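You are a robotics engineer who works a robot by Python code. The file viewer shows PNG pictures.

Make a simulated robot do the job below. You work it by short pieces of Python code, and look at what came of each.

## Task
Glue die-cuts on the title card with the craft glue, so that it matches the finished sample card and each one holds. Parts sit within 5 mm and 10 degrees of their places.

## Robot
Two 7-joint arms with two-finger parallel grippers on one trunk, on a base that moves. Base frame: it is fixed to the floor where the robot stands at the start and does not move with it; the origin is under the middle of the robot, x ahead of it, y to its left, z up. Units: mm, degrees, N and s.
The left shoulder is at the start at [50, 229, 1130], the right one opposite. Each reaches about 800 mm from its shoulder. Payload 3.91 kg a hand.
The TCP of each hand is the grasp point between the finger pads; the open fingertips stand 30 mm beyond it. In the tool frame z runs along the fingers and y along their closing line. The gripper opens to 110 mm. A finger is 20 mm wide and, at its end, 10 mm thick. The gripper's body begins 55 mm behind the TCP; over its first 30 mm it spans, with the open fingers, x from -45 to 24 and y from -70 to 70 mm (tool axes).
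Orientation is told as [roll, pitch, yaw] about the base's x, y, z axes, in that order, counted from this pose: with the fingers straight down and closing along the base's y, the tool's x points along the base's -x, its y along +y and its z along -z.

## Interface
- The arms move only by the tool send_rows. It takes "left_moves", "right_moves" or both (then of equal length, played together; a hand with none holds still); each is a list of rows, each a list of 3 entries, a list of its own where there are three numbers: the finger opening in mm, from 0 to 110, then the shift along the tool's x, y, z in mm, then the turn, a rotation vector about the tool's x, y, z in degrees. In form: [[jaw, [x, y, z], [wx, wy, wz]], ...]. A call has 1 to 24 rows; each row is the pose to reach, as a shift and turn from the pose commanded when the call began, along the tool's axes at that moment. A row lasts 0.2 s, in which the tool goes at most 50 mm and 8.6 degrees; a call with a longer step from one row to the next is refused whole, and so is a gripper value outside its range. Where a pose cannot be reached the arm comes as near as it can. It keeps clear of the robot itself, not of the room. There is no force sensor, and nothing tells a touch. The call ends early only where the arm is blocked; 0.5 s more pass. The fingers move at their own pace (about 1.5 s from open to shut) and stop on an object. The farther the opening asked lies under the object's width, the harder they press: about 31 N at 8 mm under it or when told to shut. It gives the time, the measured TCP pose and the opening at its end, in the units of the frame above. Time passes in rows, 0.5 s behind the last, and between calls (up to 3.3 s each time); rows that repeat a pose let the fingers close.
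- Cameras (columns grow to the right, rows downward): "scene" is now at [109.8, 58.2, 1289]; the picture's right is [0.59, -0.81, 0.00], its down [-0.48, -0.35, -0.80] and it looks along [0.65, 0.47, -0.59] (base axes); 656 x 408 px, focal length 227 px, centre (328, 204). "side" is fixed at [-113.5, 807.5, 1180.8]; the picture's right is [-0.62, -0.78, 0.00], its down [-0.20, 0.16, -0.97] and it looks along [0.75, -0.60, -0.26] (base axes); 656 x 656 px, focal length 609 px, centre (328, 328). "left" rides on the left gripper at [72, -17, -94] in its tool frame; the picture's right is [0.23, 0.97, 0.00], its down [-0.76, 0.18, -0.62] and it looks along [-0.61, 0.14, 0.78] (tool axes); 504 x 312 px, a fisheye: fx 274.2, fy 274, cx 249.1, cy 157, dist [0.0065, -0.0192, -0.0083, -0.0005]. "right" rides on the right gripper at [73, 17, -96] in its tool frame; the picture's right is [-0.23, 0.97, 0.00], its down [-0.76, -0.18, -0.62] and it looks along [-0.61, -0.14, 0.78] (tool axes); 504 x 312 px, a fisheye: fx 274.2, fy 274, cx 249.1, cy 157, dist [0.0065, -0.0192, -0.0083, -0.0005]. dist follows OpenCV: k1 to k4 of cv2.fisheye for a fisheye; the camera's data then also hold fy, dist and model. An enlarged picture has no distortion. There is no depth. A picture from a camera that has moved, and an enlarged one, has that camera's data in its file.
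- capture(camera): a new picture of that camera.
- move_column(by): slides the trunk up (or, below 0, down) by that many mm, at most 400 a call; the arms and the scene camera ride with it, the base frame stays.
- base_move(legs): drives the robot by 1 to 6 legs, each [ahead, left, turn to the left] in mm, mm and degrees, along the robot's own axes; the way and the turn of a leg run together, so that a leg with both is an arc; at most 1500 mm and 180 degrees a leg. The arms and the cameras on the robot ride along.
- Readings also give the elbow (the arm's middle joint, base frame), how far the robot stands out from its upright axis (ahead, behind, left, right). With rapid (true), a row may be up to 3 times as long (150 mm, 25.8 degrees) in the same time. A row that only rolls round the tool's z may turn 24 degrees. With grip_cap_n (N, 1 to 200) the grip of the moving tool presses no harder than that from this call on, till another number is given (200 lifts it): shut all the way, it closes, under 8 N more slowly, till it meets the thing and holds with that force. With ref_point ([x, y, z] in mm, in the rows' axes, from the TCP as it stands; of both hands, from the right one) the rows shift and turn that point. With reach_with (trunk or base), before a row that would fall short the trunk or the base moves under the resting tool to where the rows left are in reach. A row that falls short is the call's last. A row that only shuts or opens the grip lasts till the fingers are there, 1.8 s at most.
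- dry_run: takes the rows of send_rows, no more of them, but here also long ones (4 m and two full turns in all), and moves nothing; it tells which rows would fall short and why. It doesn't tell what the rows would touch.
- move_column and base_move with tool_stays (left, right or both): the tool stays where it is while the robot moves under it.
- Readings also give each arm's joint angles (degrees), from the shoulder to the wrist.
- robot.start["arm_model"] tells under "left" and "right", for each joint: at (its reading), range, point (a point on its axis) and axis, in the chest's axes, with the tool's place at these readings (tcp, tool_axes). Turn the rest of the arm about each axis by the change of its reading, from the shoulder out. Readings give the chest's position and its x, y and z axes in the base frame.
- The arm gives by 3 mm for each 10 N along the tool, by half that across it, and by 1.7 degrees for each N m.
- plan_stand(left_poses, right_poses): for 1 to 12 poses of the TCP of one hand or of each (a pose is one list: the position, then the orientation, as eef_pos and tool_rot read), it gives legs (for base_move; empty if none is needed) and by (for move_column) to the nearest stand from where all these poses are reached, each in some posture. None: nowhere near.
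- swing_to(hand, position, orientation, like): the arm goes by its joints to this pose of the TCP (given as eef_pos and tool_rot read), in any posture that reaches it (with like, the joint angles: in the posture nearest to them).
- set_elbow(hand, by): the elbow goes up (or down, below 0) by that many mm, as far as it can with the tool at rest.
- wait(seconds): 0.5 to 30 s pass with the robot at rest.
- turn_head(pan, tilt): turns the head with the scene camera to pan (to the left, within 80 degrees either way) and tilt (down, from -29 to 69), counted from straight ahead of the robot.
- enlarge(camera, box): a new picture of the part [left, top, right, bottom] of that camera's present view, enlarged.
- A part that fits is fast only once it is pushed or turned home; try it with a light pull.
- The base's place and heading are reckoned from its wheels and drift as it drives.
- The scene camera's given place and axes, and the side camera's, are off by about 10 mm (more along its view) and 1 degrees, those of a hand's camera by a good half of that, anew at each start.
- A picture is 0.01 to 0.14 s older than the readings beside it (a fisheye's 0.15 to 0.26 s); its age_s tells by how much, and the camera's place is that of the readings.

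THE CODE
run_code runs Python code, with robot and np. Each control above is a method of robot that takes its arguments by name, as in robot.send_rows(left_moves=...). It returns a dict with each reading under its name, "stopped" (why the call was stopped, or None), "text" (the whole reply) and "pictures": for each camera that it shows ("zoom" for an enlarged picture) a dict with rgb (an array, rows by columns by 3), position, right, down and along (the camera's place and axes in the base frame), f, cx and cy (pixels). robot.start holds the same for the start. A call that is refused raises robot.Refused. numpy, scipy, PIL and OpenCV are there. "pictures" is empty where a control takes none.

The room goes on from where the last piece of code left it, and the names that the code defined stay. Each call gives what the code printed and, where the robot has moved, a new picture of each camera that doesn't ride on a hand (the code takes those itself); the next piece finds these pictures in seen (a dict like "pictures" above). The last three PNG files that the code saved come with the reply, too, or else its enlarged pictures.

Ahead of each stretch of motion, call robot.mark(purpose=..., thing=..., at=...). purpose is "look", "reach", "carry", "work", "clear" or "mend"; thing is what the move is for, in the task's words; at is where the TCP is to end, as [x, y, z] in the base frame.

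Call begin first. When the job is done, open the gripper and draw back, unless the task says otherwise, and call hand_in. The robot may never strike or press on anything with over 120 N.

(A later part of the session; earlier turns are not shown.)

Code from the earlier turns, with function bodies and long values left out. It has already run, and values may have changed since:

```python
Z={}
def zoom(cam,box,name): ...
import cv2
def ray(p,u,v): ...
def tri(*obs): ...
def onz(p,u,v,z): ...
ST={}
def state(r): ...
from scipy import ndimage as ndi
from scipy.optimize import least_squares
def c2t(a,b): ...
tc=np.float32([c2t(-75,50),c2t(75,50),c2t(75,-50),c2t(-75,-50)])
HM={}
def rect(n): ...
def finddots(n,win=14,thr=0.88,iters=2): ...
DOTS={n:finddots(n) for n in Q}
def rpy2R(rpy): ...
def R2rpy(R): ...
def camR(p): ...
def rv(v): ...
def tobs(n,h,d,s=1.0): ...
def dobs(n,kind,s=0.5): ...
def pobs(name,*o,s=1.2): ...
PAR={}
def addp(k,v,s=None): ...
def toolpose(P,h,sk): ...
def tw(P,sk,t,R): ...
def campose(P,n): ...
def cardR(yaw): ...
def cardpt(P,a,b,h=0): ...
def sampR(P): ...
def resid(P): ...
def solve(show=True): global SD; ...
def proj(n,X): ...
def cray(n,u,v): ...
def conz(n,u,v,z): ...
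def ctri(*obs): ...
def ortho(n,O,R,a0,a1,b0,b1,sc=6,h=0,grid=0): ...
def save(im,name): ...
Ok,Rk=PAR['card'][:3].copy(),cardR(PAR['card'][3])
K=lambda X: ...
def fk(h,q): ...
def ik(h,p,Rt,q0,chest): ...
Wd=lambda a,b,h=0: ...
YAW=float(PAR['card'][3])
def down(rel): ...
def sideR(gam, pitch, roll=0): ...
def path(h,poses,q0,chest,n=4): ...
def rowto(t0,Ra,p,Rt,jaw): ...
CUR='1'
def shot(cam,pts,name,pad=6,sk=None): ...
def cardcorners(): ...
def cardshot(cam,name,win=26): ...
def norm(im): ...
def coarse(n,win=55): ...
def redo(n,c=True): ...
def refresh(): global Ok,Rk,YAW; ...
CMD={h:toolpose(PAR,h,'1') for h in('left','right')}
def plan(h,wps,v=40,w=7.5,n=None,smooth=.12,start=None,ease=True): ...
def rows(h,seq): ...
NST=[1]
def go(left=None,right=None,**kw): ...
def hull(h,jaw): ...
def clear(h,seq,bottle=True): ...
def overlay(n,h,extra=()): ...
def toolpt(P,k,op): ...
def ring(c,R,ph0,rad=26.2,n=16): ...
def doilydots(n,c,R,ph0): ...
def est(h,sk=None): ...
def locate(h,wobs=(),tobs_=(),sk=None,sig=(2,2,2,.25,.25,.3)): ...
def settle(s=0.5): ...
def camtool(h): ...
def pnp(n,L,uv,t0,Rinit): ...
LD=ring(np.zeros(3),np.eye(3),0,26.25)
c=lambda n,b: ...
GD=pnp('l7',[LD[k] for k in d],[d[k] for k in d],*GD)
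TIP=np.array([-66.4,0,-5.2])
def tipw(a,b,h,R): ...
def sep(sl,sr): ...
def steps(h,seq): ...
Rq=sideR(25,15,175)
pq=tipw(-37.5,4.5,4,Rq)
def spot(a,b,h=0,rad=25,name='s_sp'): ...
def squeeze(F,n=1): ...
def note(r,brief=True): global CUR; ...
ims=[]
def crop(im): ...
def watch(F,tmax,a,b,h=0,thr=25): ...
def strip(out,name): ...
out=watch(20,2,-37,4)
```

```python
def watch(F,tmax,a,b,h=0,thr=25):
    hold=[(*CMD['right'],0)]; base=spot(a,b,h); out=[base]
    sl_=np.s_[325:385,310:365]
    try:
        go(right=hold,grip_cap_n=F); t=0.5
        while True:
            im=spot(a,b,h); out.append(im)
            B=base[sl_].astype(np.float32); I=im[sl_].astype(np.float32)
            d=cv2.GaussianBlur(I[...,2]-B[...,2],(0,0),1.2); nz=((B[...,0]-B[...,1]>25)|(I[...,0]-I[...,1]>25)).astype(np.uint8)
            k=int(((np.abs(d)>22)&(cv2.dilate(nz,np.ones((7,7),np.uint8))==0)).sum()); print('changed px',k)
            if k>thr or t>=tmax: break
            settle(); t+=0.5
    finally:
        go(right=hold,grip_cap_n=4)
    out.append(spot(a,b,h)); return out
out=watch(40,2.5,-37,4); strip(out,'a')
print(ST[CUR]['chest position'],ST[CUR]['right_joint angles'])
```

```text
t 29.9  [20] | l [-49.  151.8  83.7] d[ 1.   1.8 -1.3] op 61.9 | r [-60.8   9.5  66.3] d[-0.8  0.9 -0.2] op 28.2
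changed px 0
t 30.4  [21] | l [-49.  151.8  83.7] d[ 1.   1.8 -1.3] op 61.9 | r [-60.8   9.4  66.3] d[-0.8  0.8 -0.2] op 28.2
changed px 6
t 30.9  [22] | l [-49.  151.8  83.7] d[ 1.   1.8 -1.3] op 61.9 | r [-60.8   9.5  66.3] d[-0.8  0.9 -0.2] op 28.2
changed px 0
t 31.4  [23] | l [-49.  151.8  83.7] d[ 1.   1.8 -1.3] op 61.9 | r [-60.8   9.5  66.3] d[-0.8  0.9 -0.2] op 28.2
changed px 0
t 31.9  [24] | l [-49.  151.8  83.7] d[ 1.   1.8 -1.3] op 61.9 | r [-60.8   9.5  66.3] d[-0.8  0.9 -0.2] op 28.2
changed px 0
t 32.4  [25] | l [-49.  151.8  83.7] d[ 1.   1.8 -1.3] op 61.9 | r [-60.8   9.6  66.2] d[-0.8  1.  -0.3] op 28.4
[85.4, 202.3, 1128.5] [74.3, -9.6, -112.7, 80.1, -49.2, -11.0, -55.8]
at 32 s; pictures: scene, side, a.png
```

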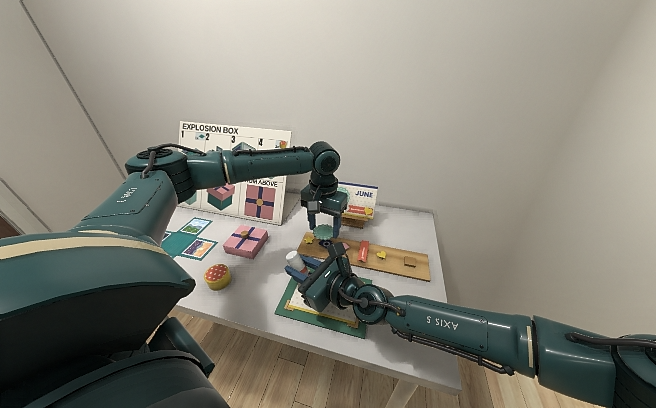

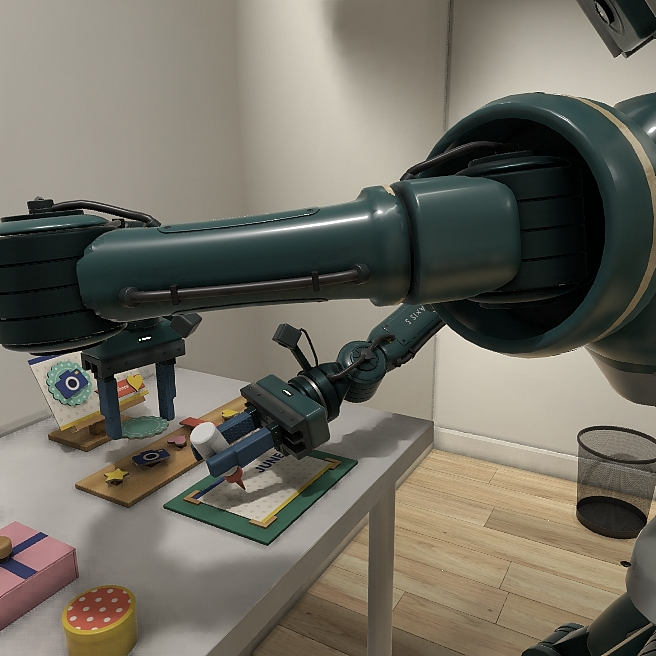

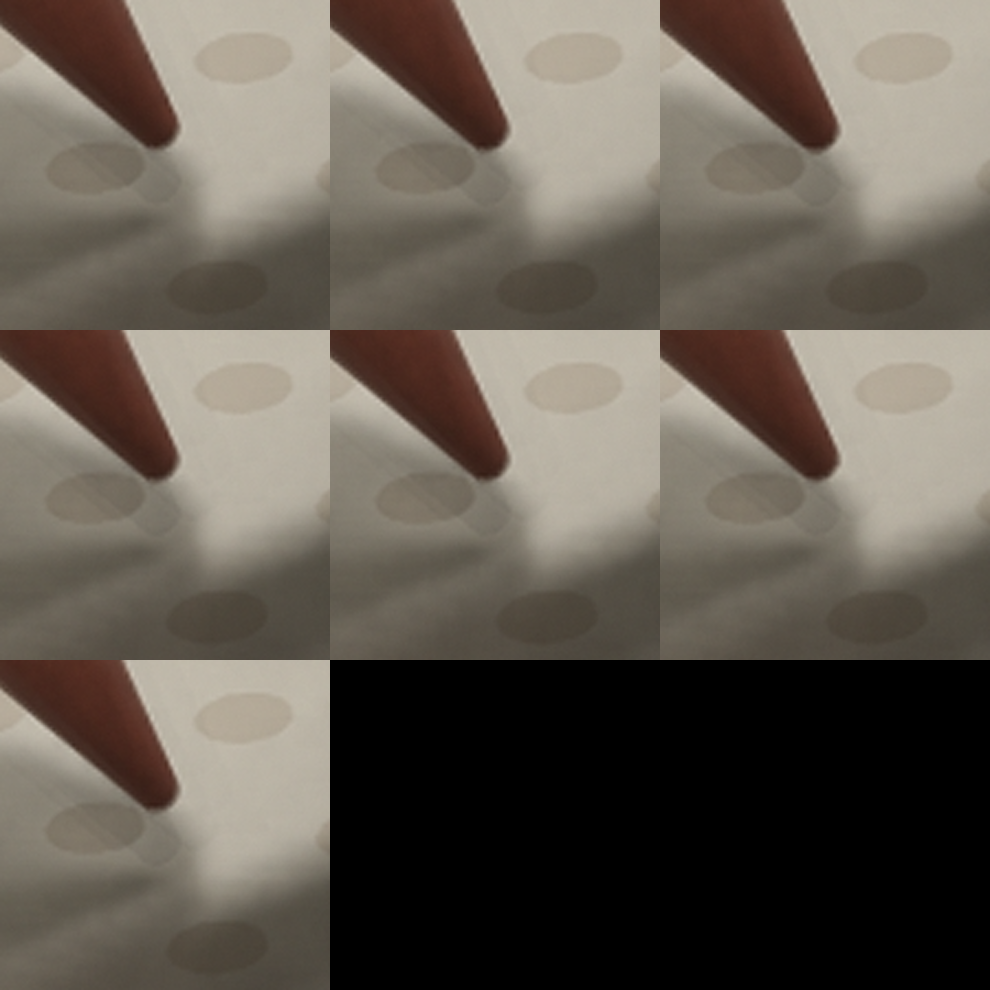

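```python
def tippx(n):
    im=Z[n]['rgb'].astype(float); m=(im[...,0]>1.45*im[...,1])&(im[...,0]>40)
    lab,k=ndi.label(m); t,R=CMD['right']; u,v=proj(n,t+R@(TIP+np.array([6,0,1.6])))
    y,x=np.nonzero(lab==lab[int(v),int(u)]); d=proj(n,t+R@TIP)-np.array([u,v]); d/=np.linalg.norm(d); s=x*d[0]+y*d[1]; q=s>s.max()-8
    return np.array([x[q].mean(),y[q].mean()])
spot(-37,4); uv=tippx('s_sp'); o,dv=cray('s_sp',*uv); X=CMD['right'][0]+CMD['right'][1]@TIP; Xn=o+dv*((X-o)@dv); print('tip seen',K(Xn),'planned',K(X))
pq=tipw(-37.5,4.5,-0.3,Rq)
robot.mark(purpose='work',thing='craft glue',at=[float(x) for x in pq])
r=go(right=plan('right',[(pq,Rq,0)],n=3)); out=[spot(-37,4)]
settle(); out.append(spot(-37,4)); settle(); out.append(spot(-37,4))
strip(out,'a'); save(out[-1],'b')
```

```text
tip seen [-37.1   4.8   4.9] planned [-37.5   4.5   4. ]
t 33.4  [26] | l [-49.  151.8  83.8] d[ 1.   1.8 -1.2] op 61.9 | r [-61.4   7.7  62.2] d[-1.4 -0.9 -0. ] op 28.5
t 33.9  [27] | l [-49.  151.8  83.7] d[ 1.   1.8 -1.3] op 61.9 | r [-61.5   7.7  62.2] d[-1.5 -0.9 -0. ] op 28.5
t 34.4  [28] | l [-49.  151.8  83.7] d[ 1.   1.8 -1.3] op 61.9 | r [-61.5   7.6  62.2] d[-1.5 -1.  -0. ] op 28.5
at 34 s; pictures: scene, side, a.png, b.png
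```

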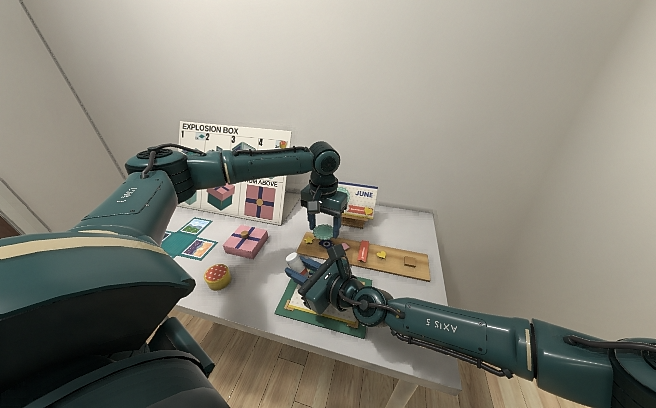

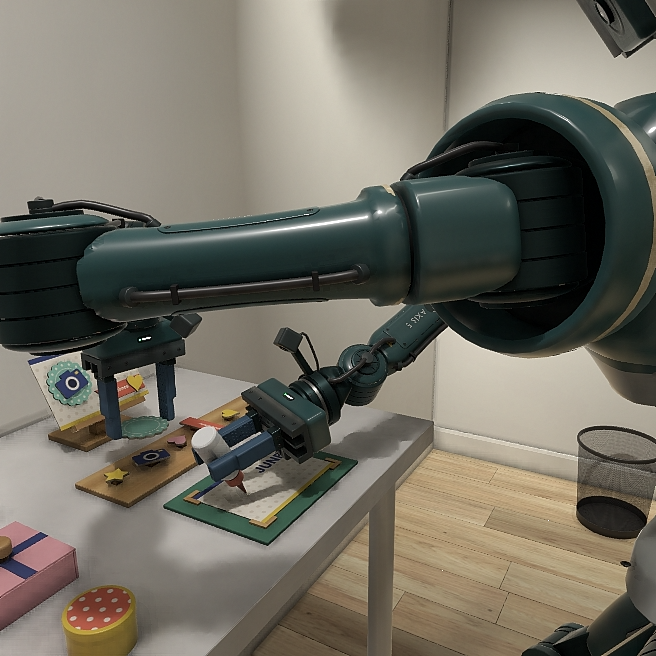

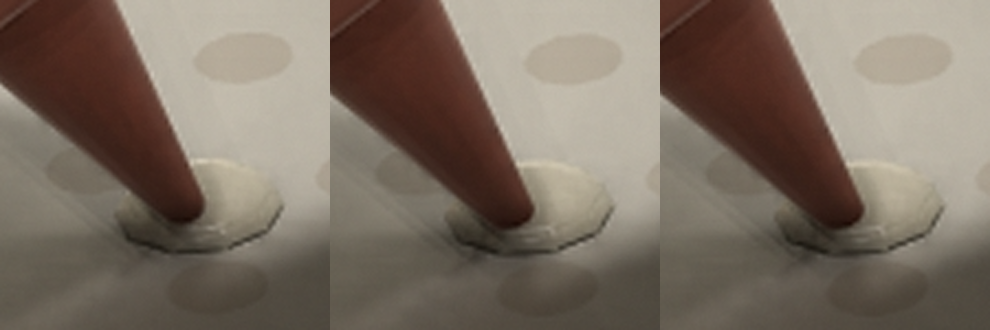

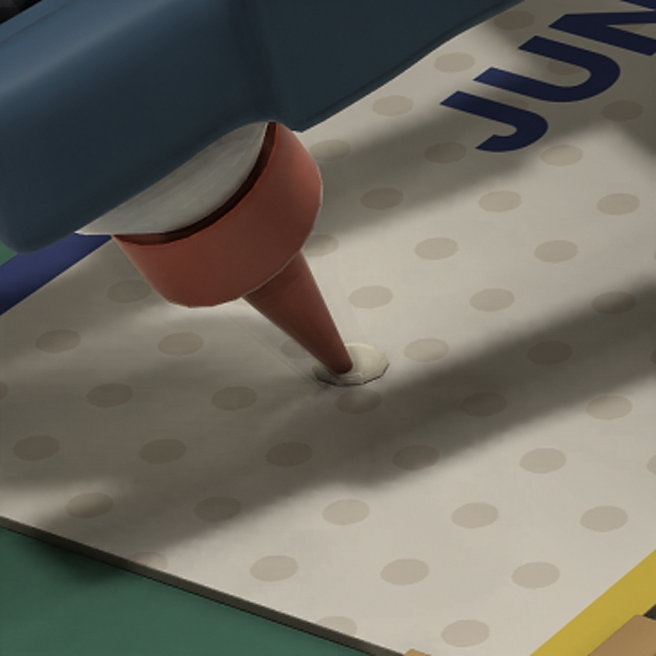

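```python
def dabs(pts,h,R,lift=6,frm=None):
    s=[]
    for a,b in pts:
        if frm is not None: s.append((tipw(frm[0]*.8+a*.2,frm[1]*.8+b*.2,h+lift,R),R,0))
        s+=[(tipw(a,b,h+lift,R),R,0),(tipw(a,b,h+1.2,R),R,0),(tipw(a,b,h-.4,R),R,0),(tipw(a,b,h-.4,R),R,0)]; frm=(a,b)
    s.append((tipw(*frm,h+lift+2,R),R,0)); return s
TD=np.array([-37.2,4.1])
sd=dabs([(TD[0]-16,TD[1]+1),(TD[0]+9,TD[1]+15),(TD[0]+9,TD[1]-14)],0,Rq,frm=(-37.5,4.5))
robot.mark(purpose='work',thing='craft glue',at=[float(x) for x in sd[-1][0]])
go(right=sd); save(spot(-37,4,rad=35),'a')
```

```text
t 37.9  [29] | l [-49.  151.8  83.7] d[ 1.   1.8 -1.3] op 61.9 | r [-52.2  -6.8  70.3] d[-1.5 -1.  -0.2] op 28.5
at 38 s; pictures: scene, side, a.png
```

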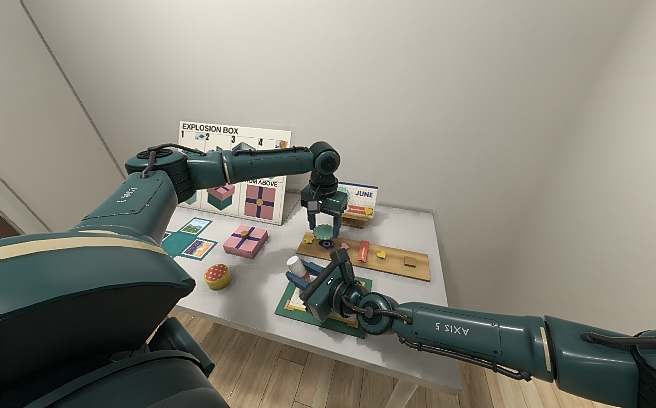

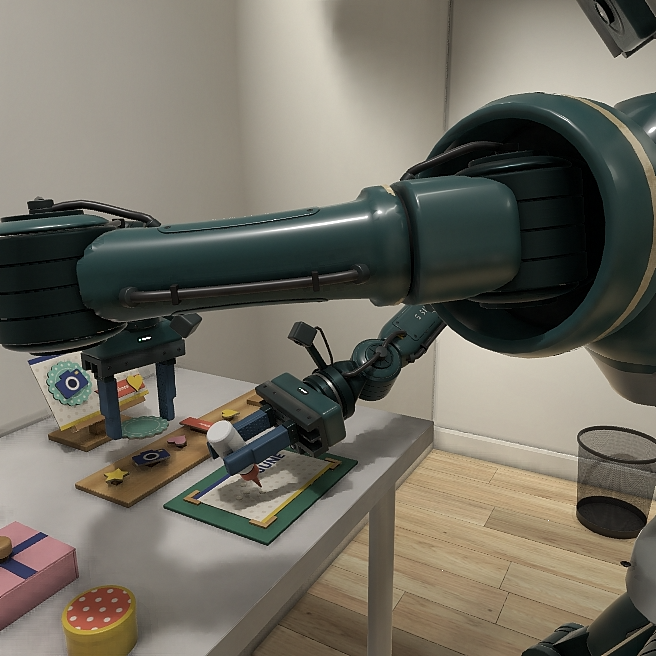

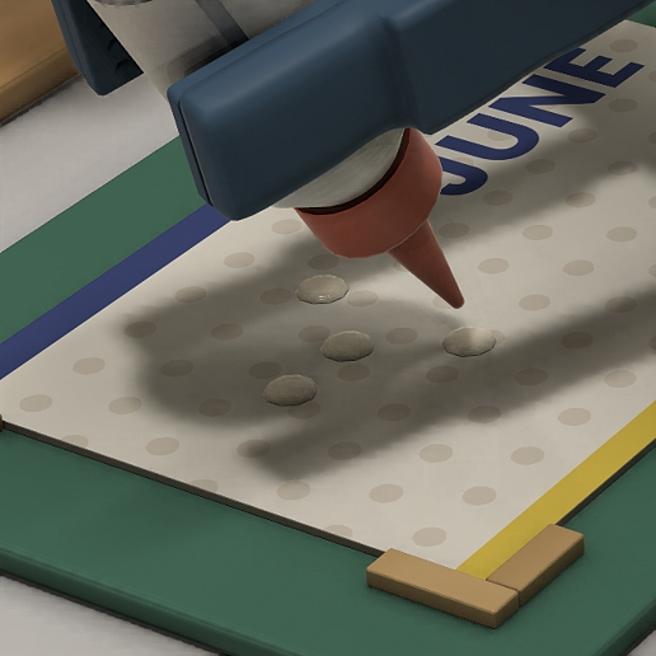

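```python
def placepose(G,a,b,h,ang):
    Rt=Rk@rv([0,0,ang])@G[1].T; y=R2rpy(Rt)[2]; Rt=rpy2R([0,0,y]); return Wd(a,b,h)-Rt@G[0],Rt
pP,RP_=placepose(GD,*TD,3,0); print(K(pP),R2rpy(RP_)[2]-YAW)
sr=plan('right',[(tipw(10,-15,22,Rq),Rq,0),(tipw(140,-25,28,Rq),Rq,0)],n=7)
sl=[(*CMD['left'],0)]*3+plan('left',[(pP+Rk@np.array([0,30,30]),RP_,0),(pP+[0,0,8],RP_,0)],n=8)
print(sep(sl,sr),steps('right',sr),steps('left',sl))
assert sep(sl,sr)>20
robot.mark(purpose='carry',thing='doily die-cut',at=[float(x) for x in pP])
go(left=sl,right=sr); settle()
def handcard(name):
    shot('left',np.r_[cardcorners(),[cardpt(PAR,0,-50),cardpt(PAR,0,50)]],name,pad=0)
    HM[name]=cv2.getPerspectiveTransform(tc,np.float32(proj(name,cardcorners())))
    DOTS[name]=finddots(name,win=16,thr=0.85,iters=2); A,B=DOTS[name]
    return locate('left',[(name,cardpt(PAR,*a),b) for a,b in zip(A,B)])
t,R=handcard('l9')
cD=t+R@GD[0]; d=doilydots('l9',cD,R@GD[1],0); GD=pnp('l9',[LD[k] for k in d],[d[k] for k in d],*GD)
def rep(G,t,R):
    Rw=Rk.T@R@G[1]; print('piece at',K(t+R@G[0]).round(2).tolist(),'angle %.2f'%np.degrees(np.arctan2(Rw[1,0],Rw[0,0])),'tilt',np.degrees(Rw[:2,2]).round(2).tolist())
rep(GD,t,R); save(Z['l9']['rgb'],'a'); save(spot(-37,4,rad=40),'b')
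```

```text
[-37.2   4.5  31.6] -11.439272971917656
46.9 (np.float64(28.6), np.float64(0.0)) (np.float64(22.3), np.float64(0.03))
t 40.4  [30] | l [-40.3   6.3  37. ] d[-3.1  1.9 -2.6] op 61.9 | r [117.4 -20.3  88.8] d[-0.   0.6 -1.7] op 28.5
t 40.9  [31] | l [-40.4   6.5  37. ] d[-3.2  2.  -2.6] op 61.9 | r [117.4 -20.2  88.8] d[-0.1  0.7 -1.7] op 28.5
l9 23 dots rms 0.15
rms 0.32 sd [0.15, 0.16, 0.32, 0.2, 0.16, 0.07]
left est [-39.14, 5.15, 38.18] est-cmd [-0.05, 2.06, -1.42] [0.08, 0.02, -0.45]
l9 pos [0.18, 0.05, 28.85] normal [0.24, 0.21] rms 0.12
piece at [-39.26, 4.99, 9.33] angle -0.48 tilt [-0.17, -0.2]
at 41 s; pictures: scene, side, a.png, b.png
```

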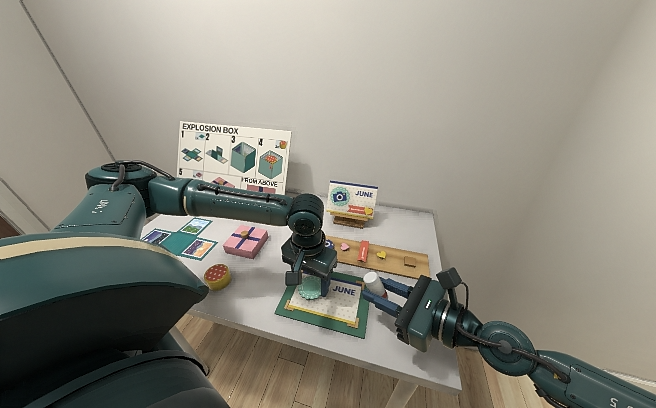

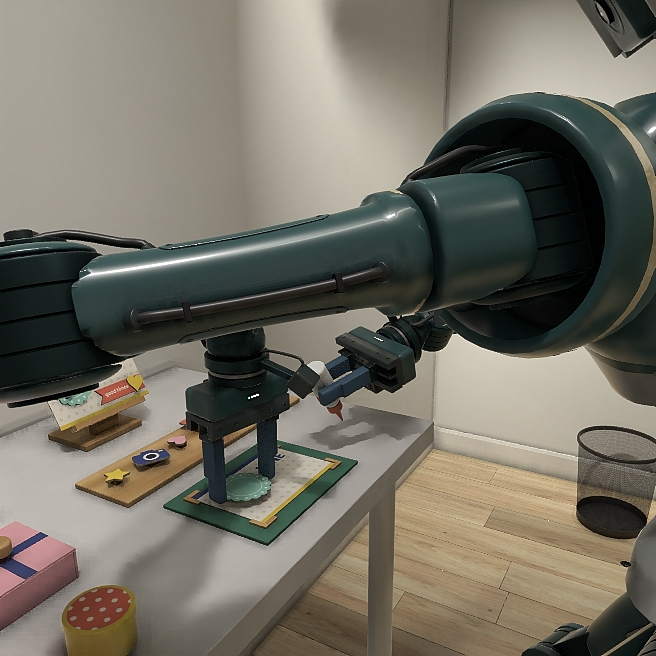

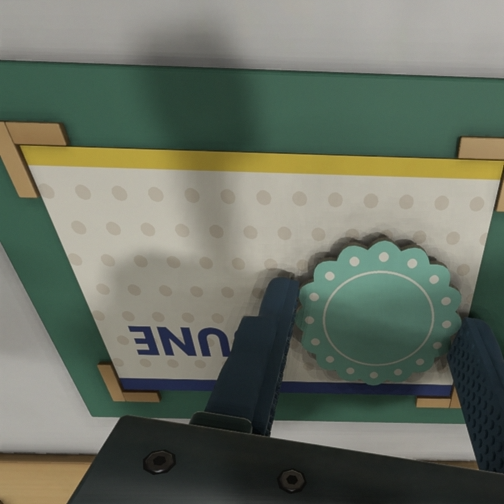

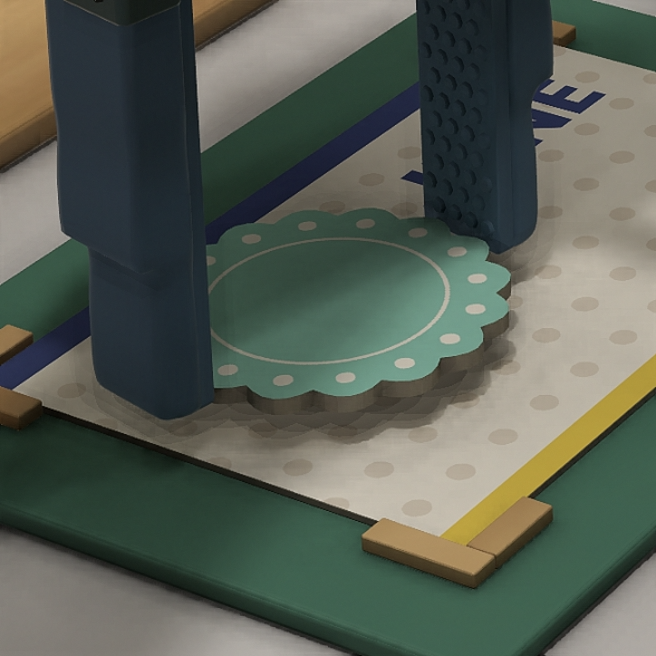

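```python
def setdown(G,t,R,a,b,h,ang,press=2.2,gain=.85):
    c=K(t+R@G[0]); Rw=Rk.T@R@G[1]; da=ang-np.degrees(np.arctan2(Rw[1,0],Rw[0,0]))
    p0,Ra=CMD['left']; Rn=rv([0,0,da])@Ra
    d=Rk@np.array([(a-c[0])*gain,(b-c[1])*gain,0])+(Ra-Rn)@G[0]; gap=c[2]-h
    zs=[gap*.25,gap*.55,gap*.8,gap,gap+press*.6,gap+press]; fs=[.7,1,1,1,1,1]
    return [(p0+d*f-[0,0,z],Rn,0) for f,z in zip(fs,zs)]
sq=setdown(GD,t,R,*TD,3,0)
robot.mark(purpose='work',thing='doily die-cut',at=[float(x) for x in pP])
go(left=sq); settle(1.0)
t,R=handcard('l10'); cD=t+R@GD[0]; d=doilydots('l10',cD,R@GD[1],0); GD=pnp('l10',[LD[k] for k in d],[d[k] for k in d],*GD); rep(GD,t,R)
save(spot(-37,4,rad=40),'b')
```

```text
t 42.2  [32] | l [-36.2   5.2  31.7] d[-0.8  1.5  0.7] op 61.9 | r [117.3 -20.3  88.9] d[-0.2  0.6 -1.6] op 28.5
t 43.2  [33] | l [-36.2   5.2  31.7] d[-0.8  1.5  0.7] op 61.9 | r [117.4 -20.4  88.8] d[-0.1  0.5 -1.7] op 28.5
l10 25 dots rms 0.21
rms 0.36 sd [0.13, 0.14, 0.28, 0.19, 0.16, 0.07]
left est [-36.61, 4.65, 32.09] est-cmd [0.46, 1.42, 1.01] [0.12, -0.0, -0.45]
l10 pos [0.17, 0.03, 28.85] normal [0.24, 0.26] rms 0.13
piece at [-36.73, 4.51, 3.24] angle -0.01 tilt [-0.19, -0.23]
at 43 s; pictures: scene, side, b.png
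```

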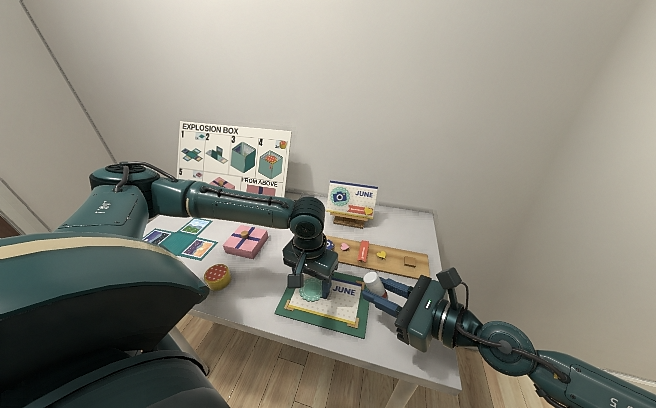

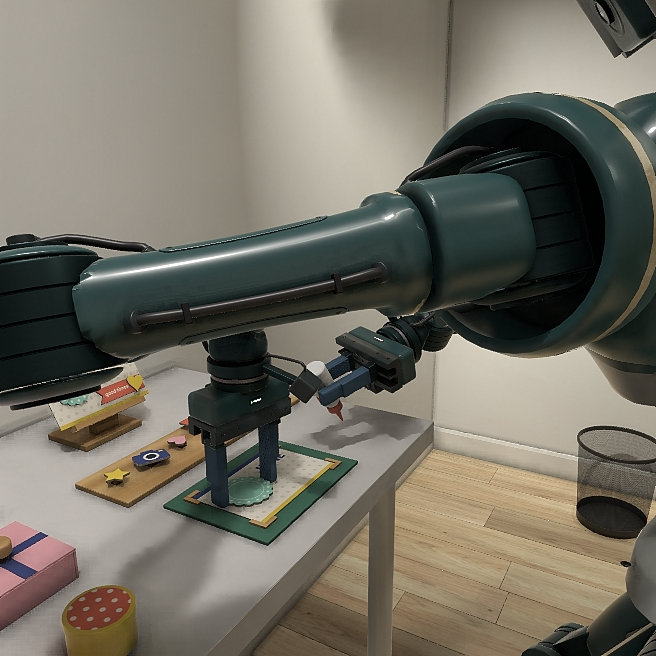

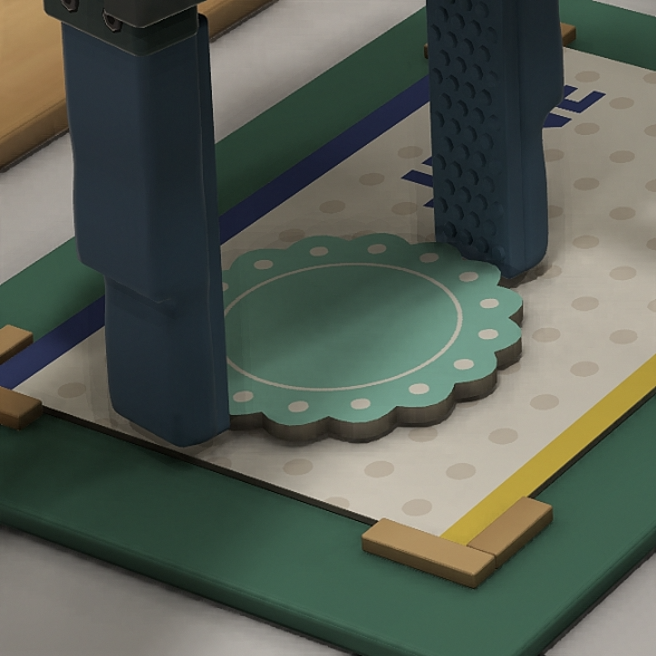

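```python
p0,Ra=CMD['left']
go(left=[(p0-[0,0,.8],Ra,0),(p0-[0,0,1.5],Ra,0)]); settle(2.5)
t,R=handcard('l11'); cD=t+R@GD[0]; d=doilydots('l11',cD,R@GD[1],0); GD=pnp('l11',[LD[k] for k in d],[d[k] for k in d],*GD); rep(GD,t,R)
save(spot(-37,4,rad=40,name='s_pre'),'b')
```

```text
t 43.7  [34] | l [-36.2   5.2  31.5] d[-0.8  1.5  2. ] op 61.9 | r [117.4 -20.4  89. ] d[-0.1  0.5 -1.5] op 28.5
t 46.2  [35] | l [-36.    5.2  31.5] d[-0.5  1.5  2. ] op 61.9 | r [117.4 -20.5  89. ] d[-0.1  0.4 -1.5] op 28.5
l11 25 dots rms 0.20
rms 0.35 sd [0.13, 0.14, 0.28, 0.19, 0.16, 0.07]
left est [-36.61, 4.64, 32.0] est-cmd [0.45, 1.42, 2.43] [0.13, -0.03, -0.44]
l11 pos [0.16, 0.04, 28.78] normal [0.2, 0.24] rms 0.12
piece at [-36.74, 4.52, 3.21] angle -0.01 tilt [-0.17, -0.23]
at 46 s; pictures: scene, side, b.png
```

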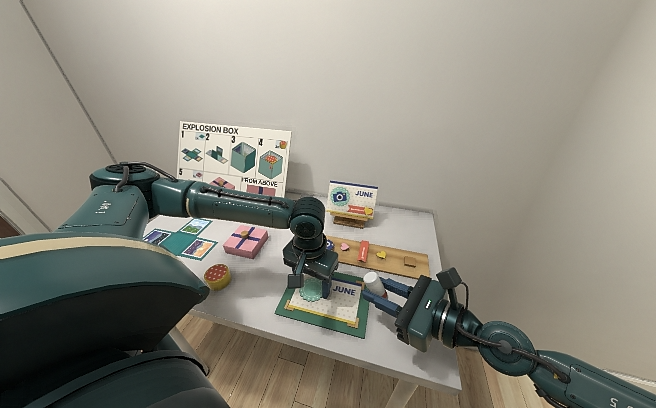

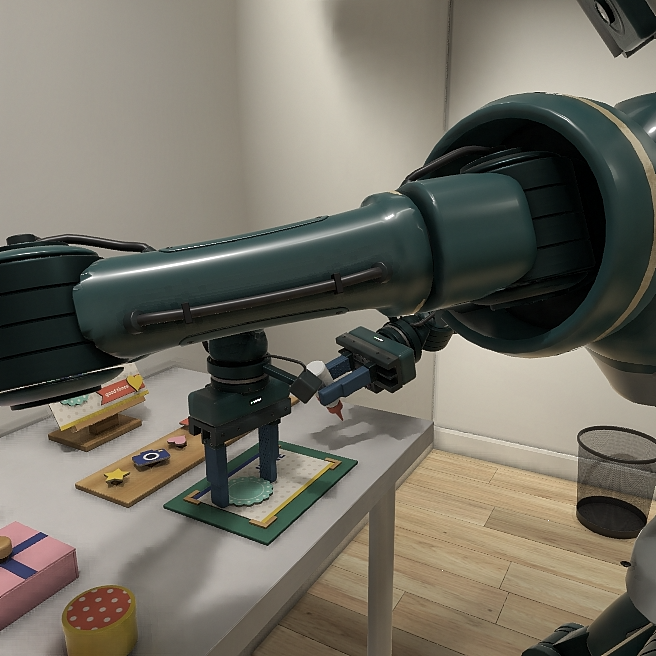

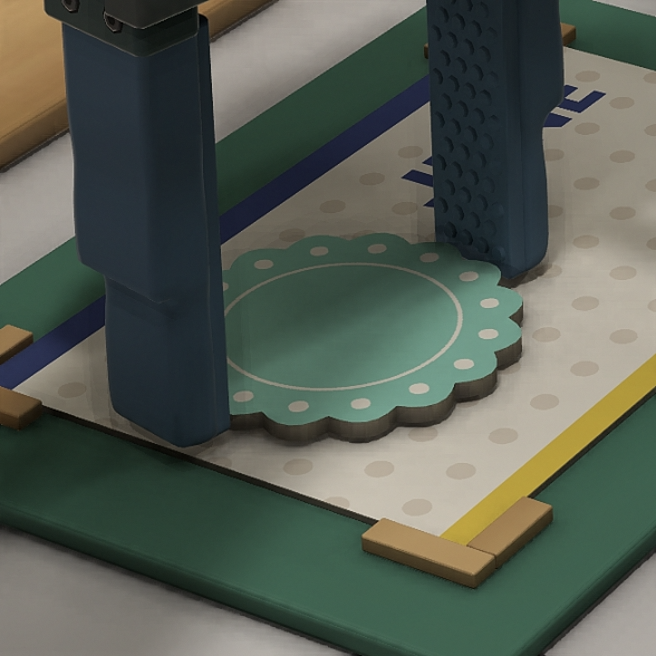

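```python
p0,Ra=CMD['left']; pPress=p0.copy()
def flow(A,B,boxes):
    for nm,(x0,y0,x1,y1) in boxes.items():
        a=A[y0:y1,x0:x1].astype(np.float32).mean(2); b=B[y0:y1,x0:x1].astype(np.float32).mean(2)
        a-=cv2.GaussianBlur(a,(0,0),8); b-=cv2.GaussianBlur(b,(0,0),8)
        (dx,dy),q=cv2.phaseCorrelate(a,b,cv2.createHanningWindow(a.shape[::-1],cv2.CV_32F)); print(nm,'%.1f %.1f (%.2f)'%(dx,dy,q))
BX={'finger':(50,200,170,330),'doily':(300,330,480,420),'card dots':(300,450,480,520),'card near edge':(170,450,340,540),'bracket':(350,500,560,600)}
robot.mark(purpose='work',thing='doily die-cut',at=[float(x) for x in pP+[0,0,1]])
go(left=[(p0+[0,0,2],Ra,0),(p0+[0,0,3.2],Ra,0),(p0+[0,0,4.0],Ra,0)],grip_cap_n=2); settle()
im=spot(-37,4,rad=40,name='s_pull'); flow(Z['s_pre']['rgb'],im,BX); save(im,'b')
```

```text
t 47.0  [36] | l [-36.8   4.6  33.3] d[-1.3  0.9 -0.2] op 62.5 | r [117.4 -20.2  88.9] d[-0.1  0.7 -1.6] op 28.5
t 47.5  [37] | l [-36.8   4.7  33.5] d[-1.4  1.  -0. ] op 62.5 | r [117.4 -20.2  88.9] d[-0.1  0.7 -1.6] op 28.5
finger -0.7 0.8 (0.66)
doily -0.3 -5.9 (0.89)
card dots -0.4 -6.1 (0.68)
card near edge -8.7 -9.3 (0.07)
bracket -0.6 -0.3 (0.56)
at 48 s; pictures: scene, side, b.png
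```

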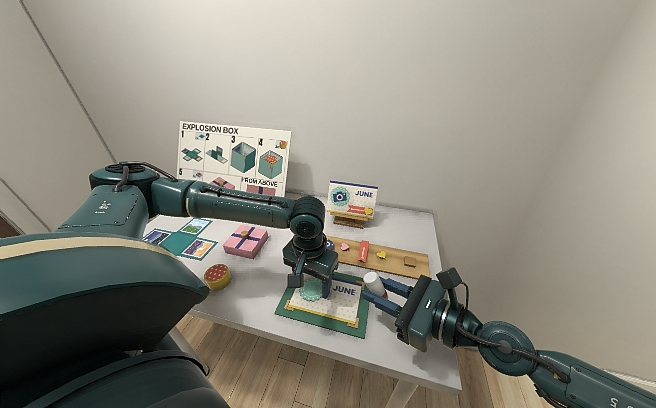

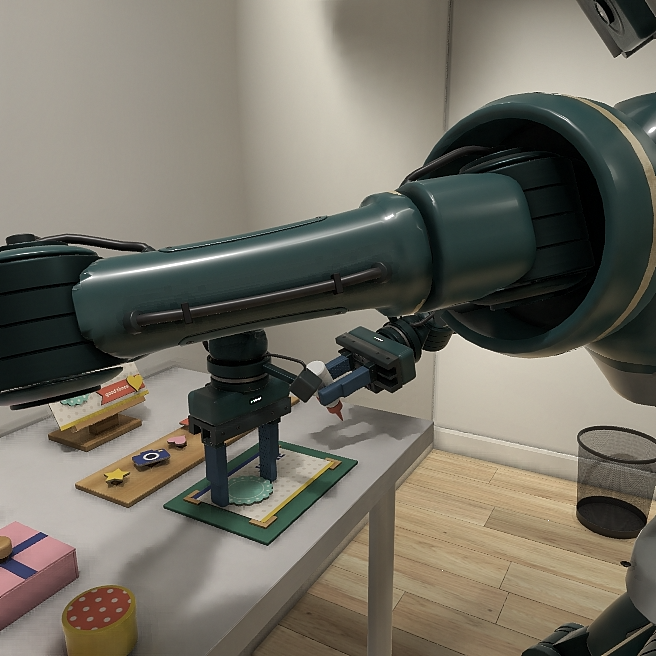

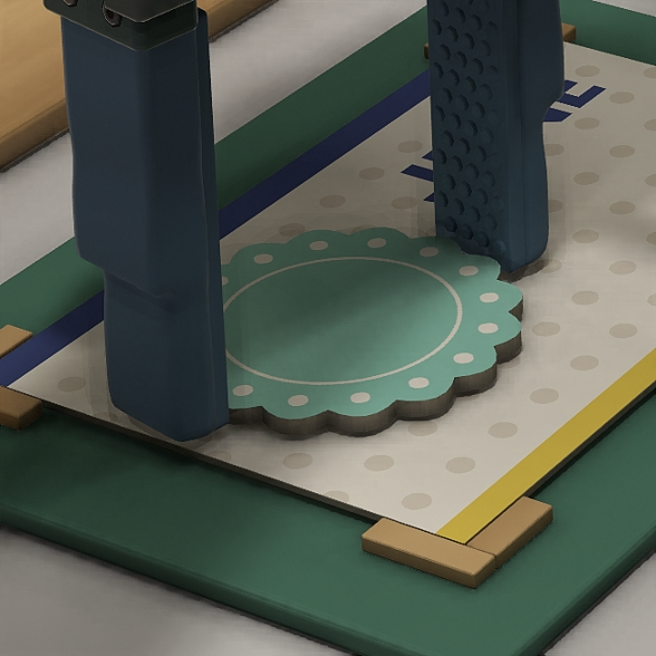

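```python
p0,Ra=CMD['left']
robot.mark(purpose='clear',thing='doily die-cut',at=[float(x) for x in p0-[0,0,2]])
go(left=[(p0-[0,0,1.4],Ra,0),(p0-[0,0,2],Ra,0),(p0-[0,0,2],Ra,0),(p0-[0,0,2],Ra,72)])
BAN=np.mean([K(PAR['p_b%d'%i]) for i in(1,2,3,4)],0); Rb=down(0.2); pb=Wd(BAN[0],BAN[1],40.3)
TB=np.array([31.8,-28.9])
p0,Ra=CMD['left']
sl=[(p0+[0,0,8],Ra,72)]+plan('left',[(p0+[0,0,38],Ra,72),(pb+[0,0,32],Rb,36),(pb+[0,0,8],Rb,36)],n=10,start=(p0+[0,0,8],Ra,72),smooth=.08)+[(pb+[0,0,3],Rb,36),(pb+[0,0,.8],Rb,36),(pb,Rb,36)]
hold=[(*CMD['right'],0)]
bd=[(55,TB[1]),(33,TB[1]),(11,TB[1])]
sr=hold*4+plan('right',[(tipw(62,TB[1],12,Rq),Rq,0)],n=4)+dabs(bd,0,Rq)
print(len(sl),len(sr),sep(sl,sr),steps('left',sl),steps('right',sr),clear('right',sr)[0])
assert sep(sl,sr)>20 and len(sr)<=24
robot.mark(purpose='reach',thing='banner die-cut',at=[float(x) for x in pb])
go(left=sl,right=sr)
save(spot(15,-15,rad=60),'a')
shot('left',[Wd(40,100,12),Wd(90,100,12),Wd(40,200,12),Wd(90,200,12)],'l12'); save(cv2.resize(Z['l12']['rgb'],None,fx=2,fy=2,interpolation=cv2.INTER_CUBIC),'b')
```

```text
t 48.6  [38] | l [-36.5   4.7  31.6] d[-1.1  1.   0.1] op 72.7 | r [117.4 -20.2  88.8] d[-0.1  0.7 -1.7] op 28.5
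14 23 25.8 (np.float64(25.7), np.float64(1.62)) (np.float64(26.6), np.float64(0.0)) 32.5
t 53.6  [39] | l [ 65.4 151.1  39.3] d[ 0.6  1.  -1. ] op 35.7 | r [-12.3 -26.6  70.4] d[-0.8 -1.8 -0.1] op 28.5
at 54 s; pictures: scene, side, a.png, b.png
```

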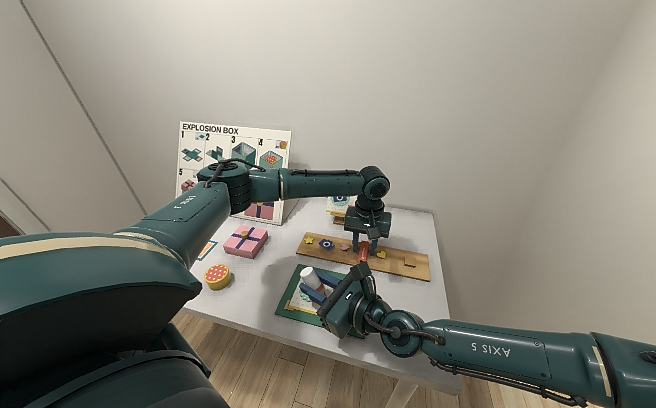

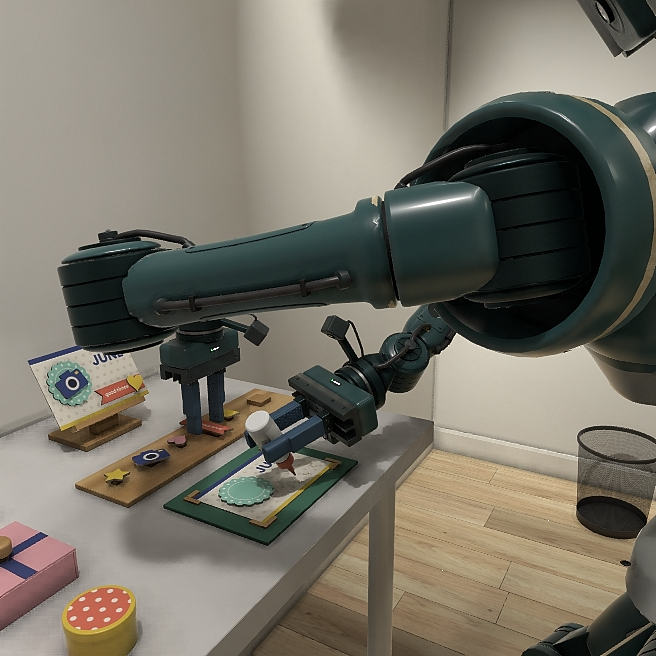

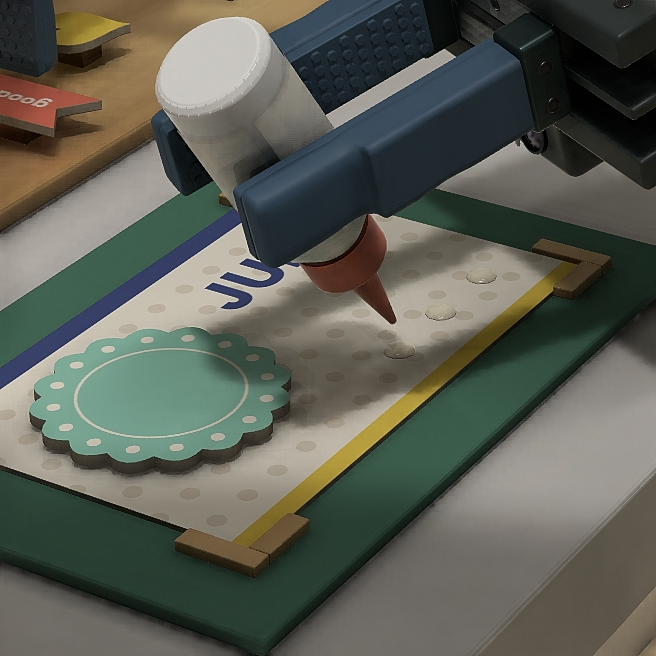

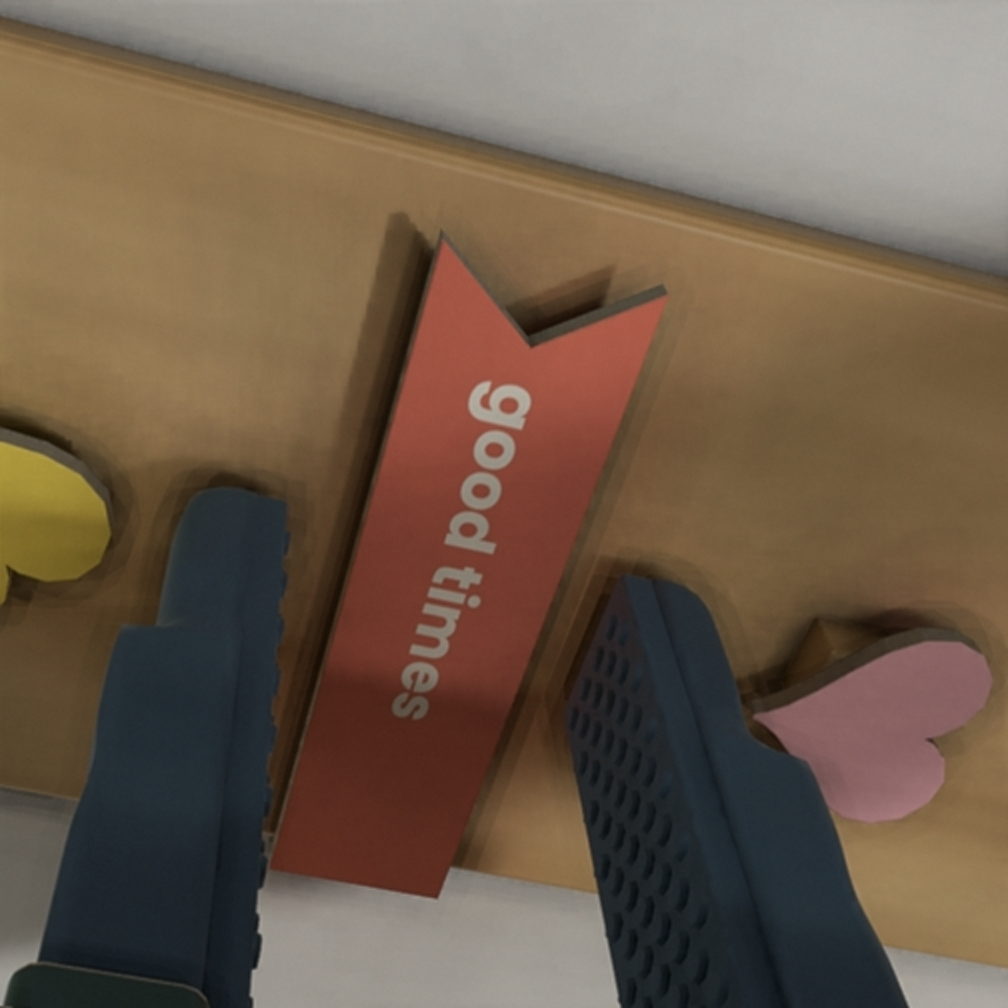

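```python
h2=lambda u,v:np.array([(u-.5)/2,(v-.5)/2])
uvB={'b1':h2(443,241),'b2':h2(668,296),'b3':h2(438,898),'b4':h2(272,869)}
t,R=locate('left',[('l12',PAR['p_'+k],uv) for k,uv in uvB.items()])
Rban=Rk@rv([0,0,90.2]); cB=Wd(*BAN)
LB=[Rban.T@(PAR['p_'+k]-cB) for k in uvB]; print(np.round(LB,2).tolist())
GB=pnp('l12',LB,list(uvB.values()),R.T@(cB-t),R.T@Rban); print('banner in tool',R.T@(cB-t))
# where the dots lie
for uv in[(399,351),(440,312),(481,276)]: print('dot',K(conz('s_sp',*uv,Ok[2]+.4)))
shot('side',[Wd(a,b,h) for a in(35,95) for b in(110,190) for h in(5,30)],'s12'); save(overlay('s12','left'),'a')
```

```text
rms 0.63 sd [0.14, 0.18, 0.42, 0.24, 0.24, 0.12]
left est [65.42, 150.45, 39.57] est-cmd [0.52, -0.41, -0.73] [-0.01, -0.05, -0.08]
[[-39.82, -10.8, 0.0], [-39.89, 10.79, -0.03], [39.94, 10.92, -0.1], [39.78, -10.9, 0.13]]
l12 pos [0.7, 0.42, 26.46] normal [-0.68, -0.25] rms 0.30
banner in tool [ 0.4  0.6 27.2]
dot [ 13.7 -33.2   0.4]
dot [ 35.6 -31.7   0.4]
dot [ 57.4 -30.9   0.4]
at 54 s; pictures: a.png
```

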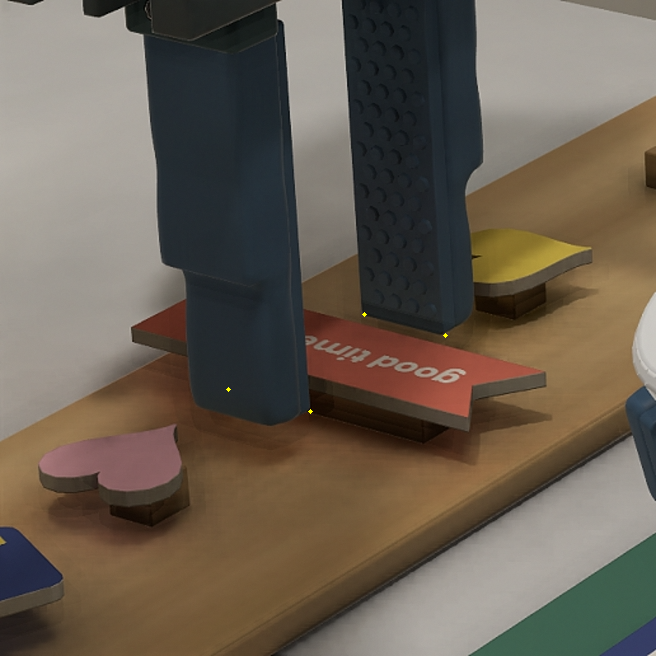

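```python
p2=pb+Rk@np.array([-.4,0,.8])
go(left=[(p2,Rb,30),(p2,Rb,30),(p2,Rb,0)],grip_cap_n=10)
# templates of the die-cuts' faces, for measuring them in the hand
def mktpl(n,c,R,half,poly,sc=8):
    im=ortho(n,c,R,-half[0],half[0],-half[1],half[1],sc); m=np.zeros(im.shape[:2],np.uint8)
    cv2.fillPoly(m,[np.int32([((x+half[0])*sc,(half[1]-y)*sc) for x,y in poly])],1); return im,m
def edgefit(n,outline,G,colour,span=1.2):
    """fit a flat outline (closed polygon, piece frame) to a hand picture; G is the guess in the tool frame"""
    o,Rc=camtool('left'); p=Z[n]; im=cv2.GaussianBlur(p['rgb'].astype(np.float32),(0,0),.6); F=colour(im)
    P_=[];N_=[]
    for a,b in zip(outline,np.roll(outline,-1,0)):
        L=np.linalg.norm(b-a); k=max(1,int(L/1.5))
        for s in (np.arange(k)+.5)/k:
            if L>6 and min(s,1-s)*L<1.5: continue
            P_.append(np.r_[a+(b-a)*s,0]); N_.append(np.r_[(b-a)[1],-(b-a)[0],0]/L)
    P_=np.array(P_);N_=np.array(N_)
    def pr(X,g):
        x=(g[0]+X@g[1].T-o)@Rc; return np.stack([p['f']*x[...,0]/x[...,2]+p['cx']-.5,p['f']*x[...,1]/x[...,2]+p['cy']-.5],-1)
    for sp in(2.5,span,.8):
        s=np.linspace(-sp,sp,41); uv=pr(P_[:,None]+s[None,:,None]*N_[:,None],G)
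        v=ndi.map_coordinates(F,[uv[...,1],uv[...,0]],order=1); g=-np.gradient(v,axis=1); j=g.argmax(1)
        ok=(v[:,:4].mean(1)>.6*np.median(v[:,:4]))&(v[:,:4].mean(1)-v[:,-4:].mean(1)>.4*np.median(v[:,:4]))&(j>1)&(j<39)
        w=np.maximum(g-.5*g.max(1,keepdims=True),0); so=(w*s).sum(1)/(w.sum(1)+1e-9)
        q=pr(P_+so[:,None]*N_,G)[ok]; tg=pr(P_+np.cross([0,0,1],N_)*.1,G)[ok]-pr(P_,G)[ok]; nn=np.stack([tg[:,1],-tg[:,0]],1); nn/=np.linalg.norm(nn,axis=1)[:,None]
        G0=G
        def f(x): return np.r_[((pr(P_[ok],(G0[0]+x[:3],rv(x[3:])@G0[1]))-q)*nn).sum(1)/.4,np.degrees((rv(x[3:])@G0[1])[:2,2])/1.0]
        r_=least_squares(f,np.zeros(6),loss='soft_l1'); G=(G0[0]+r_.x[:3],rv(r_.x[3:])@G0[1])
    print(n,'pts',ok.sum(),'/',len(ok),'pos',G[0].round(2).tolist(),'normal',np.degrees(G[1][:2,2]).round(2).tolist(),'yaw %.2f'%np.degrees(np.arctan2(G[1][1,0],G[1][0,0])),'rms %.2f'%np.sqrt((r_.fun**2).mean()))
    vis=cv2.resize(p['rgb'],None,fx=2,fy=2,interpolation=cv2.INTER_CUBIC)
    for u,v in pr(P_,G)*2+.5: cv2.circle(vis,(int(round(u)),int(round(v))),1,(0,255,255),-1)
    return G,vis
red=lambda im:np.maximum(im[...,0]-im[...,1]*1.35,0)
OB=np.array([(-40,-11),(40,-11),(40,11),(-40,11),(-32.3,0)],float)
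_,vis=edgefit('l12',OB,GB,red)
shot('left',[Wd(40,100,12),Wd(90,100,12),Wd(40,200,12),Wd(90,200,12)],'l13')
GB,vis=edgefit('l13',OB,GB,red); save(vis,'a')
shot('side',[Wd(a,b,h) for a in(35,95) for b in(110,190) for h in(5,30)],'s13'); save(overlay('s13','left'),'b')
```

```text
t 55.3  [40] | l [ 64.7 151.9  39.7] d[ 0.2  1.8 -1.4] op 21.4 | r [-12.1 -26.4  70.4] d[-0.6 -1.6 -0.1] op 28.5
l12 pts 126 / 126 pos [0.28, 0.47, 27.29] normal [-0.59, 0.43] yaw 179.88 rms 0.49
l13 pts 91 / 126 pos [0.95, -0.03, 28.09] normal [-0.5, -0.26] yaw 179.83 rms 0.88
at 55 s; pictures: scene, side, a.png, b.png
```

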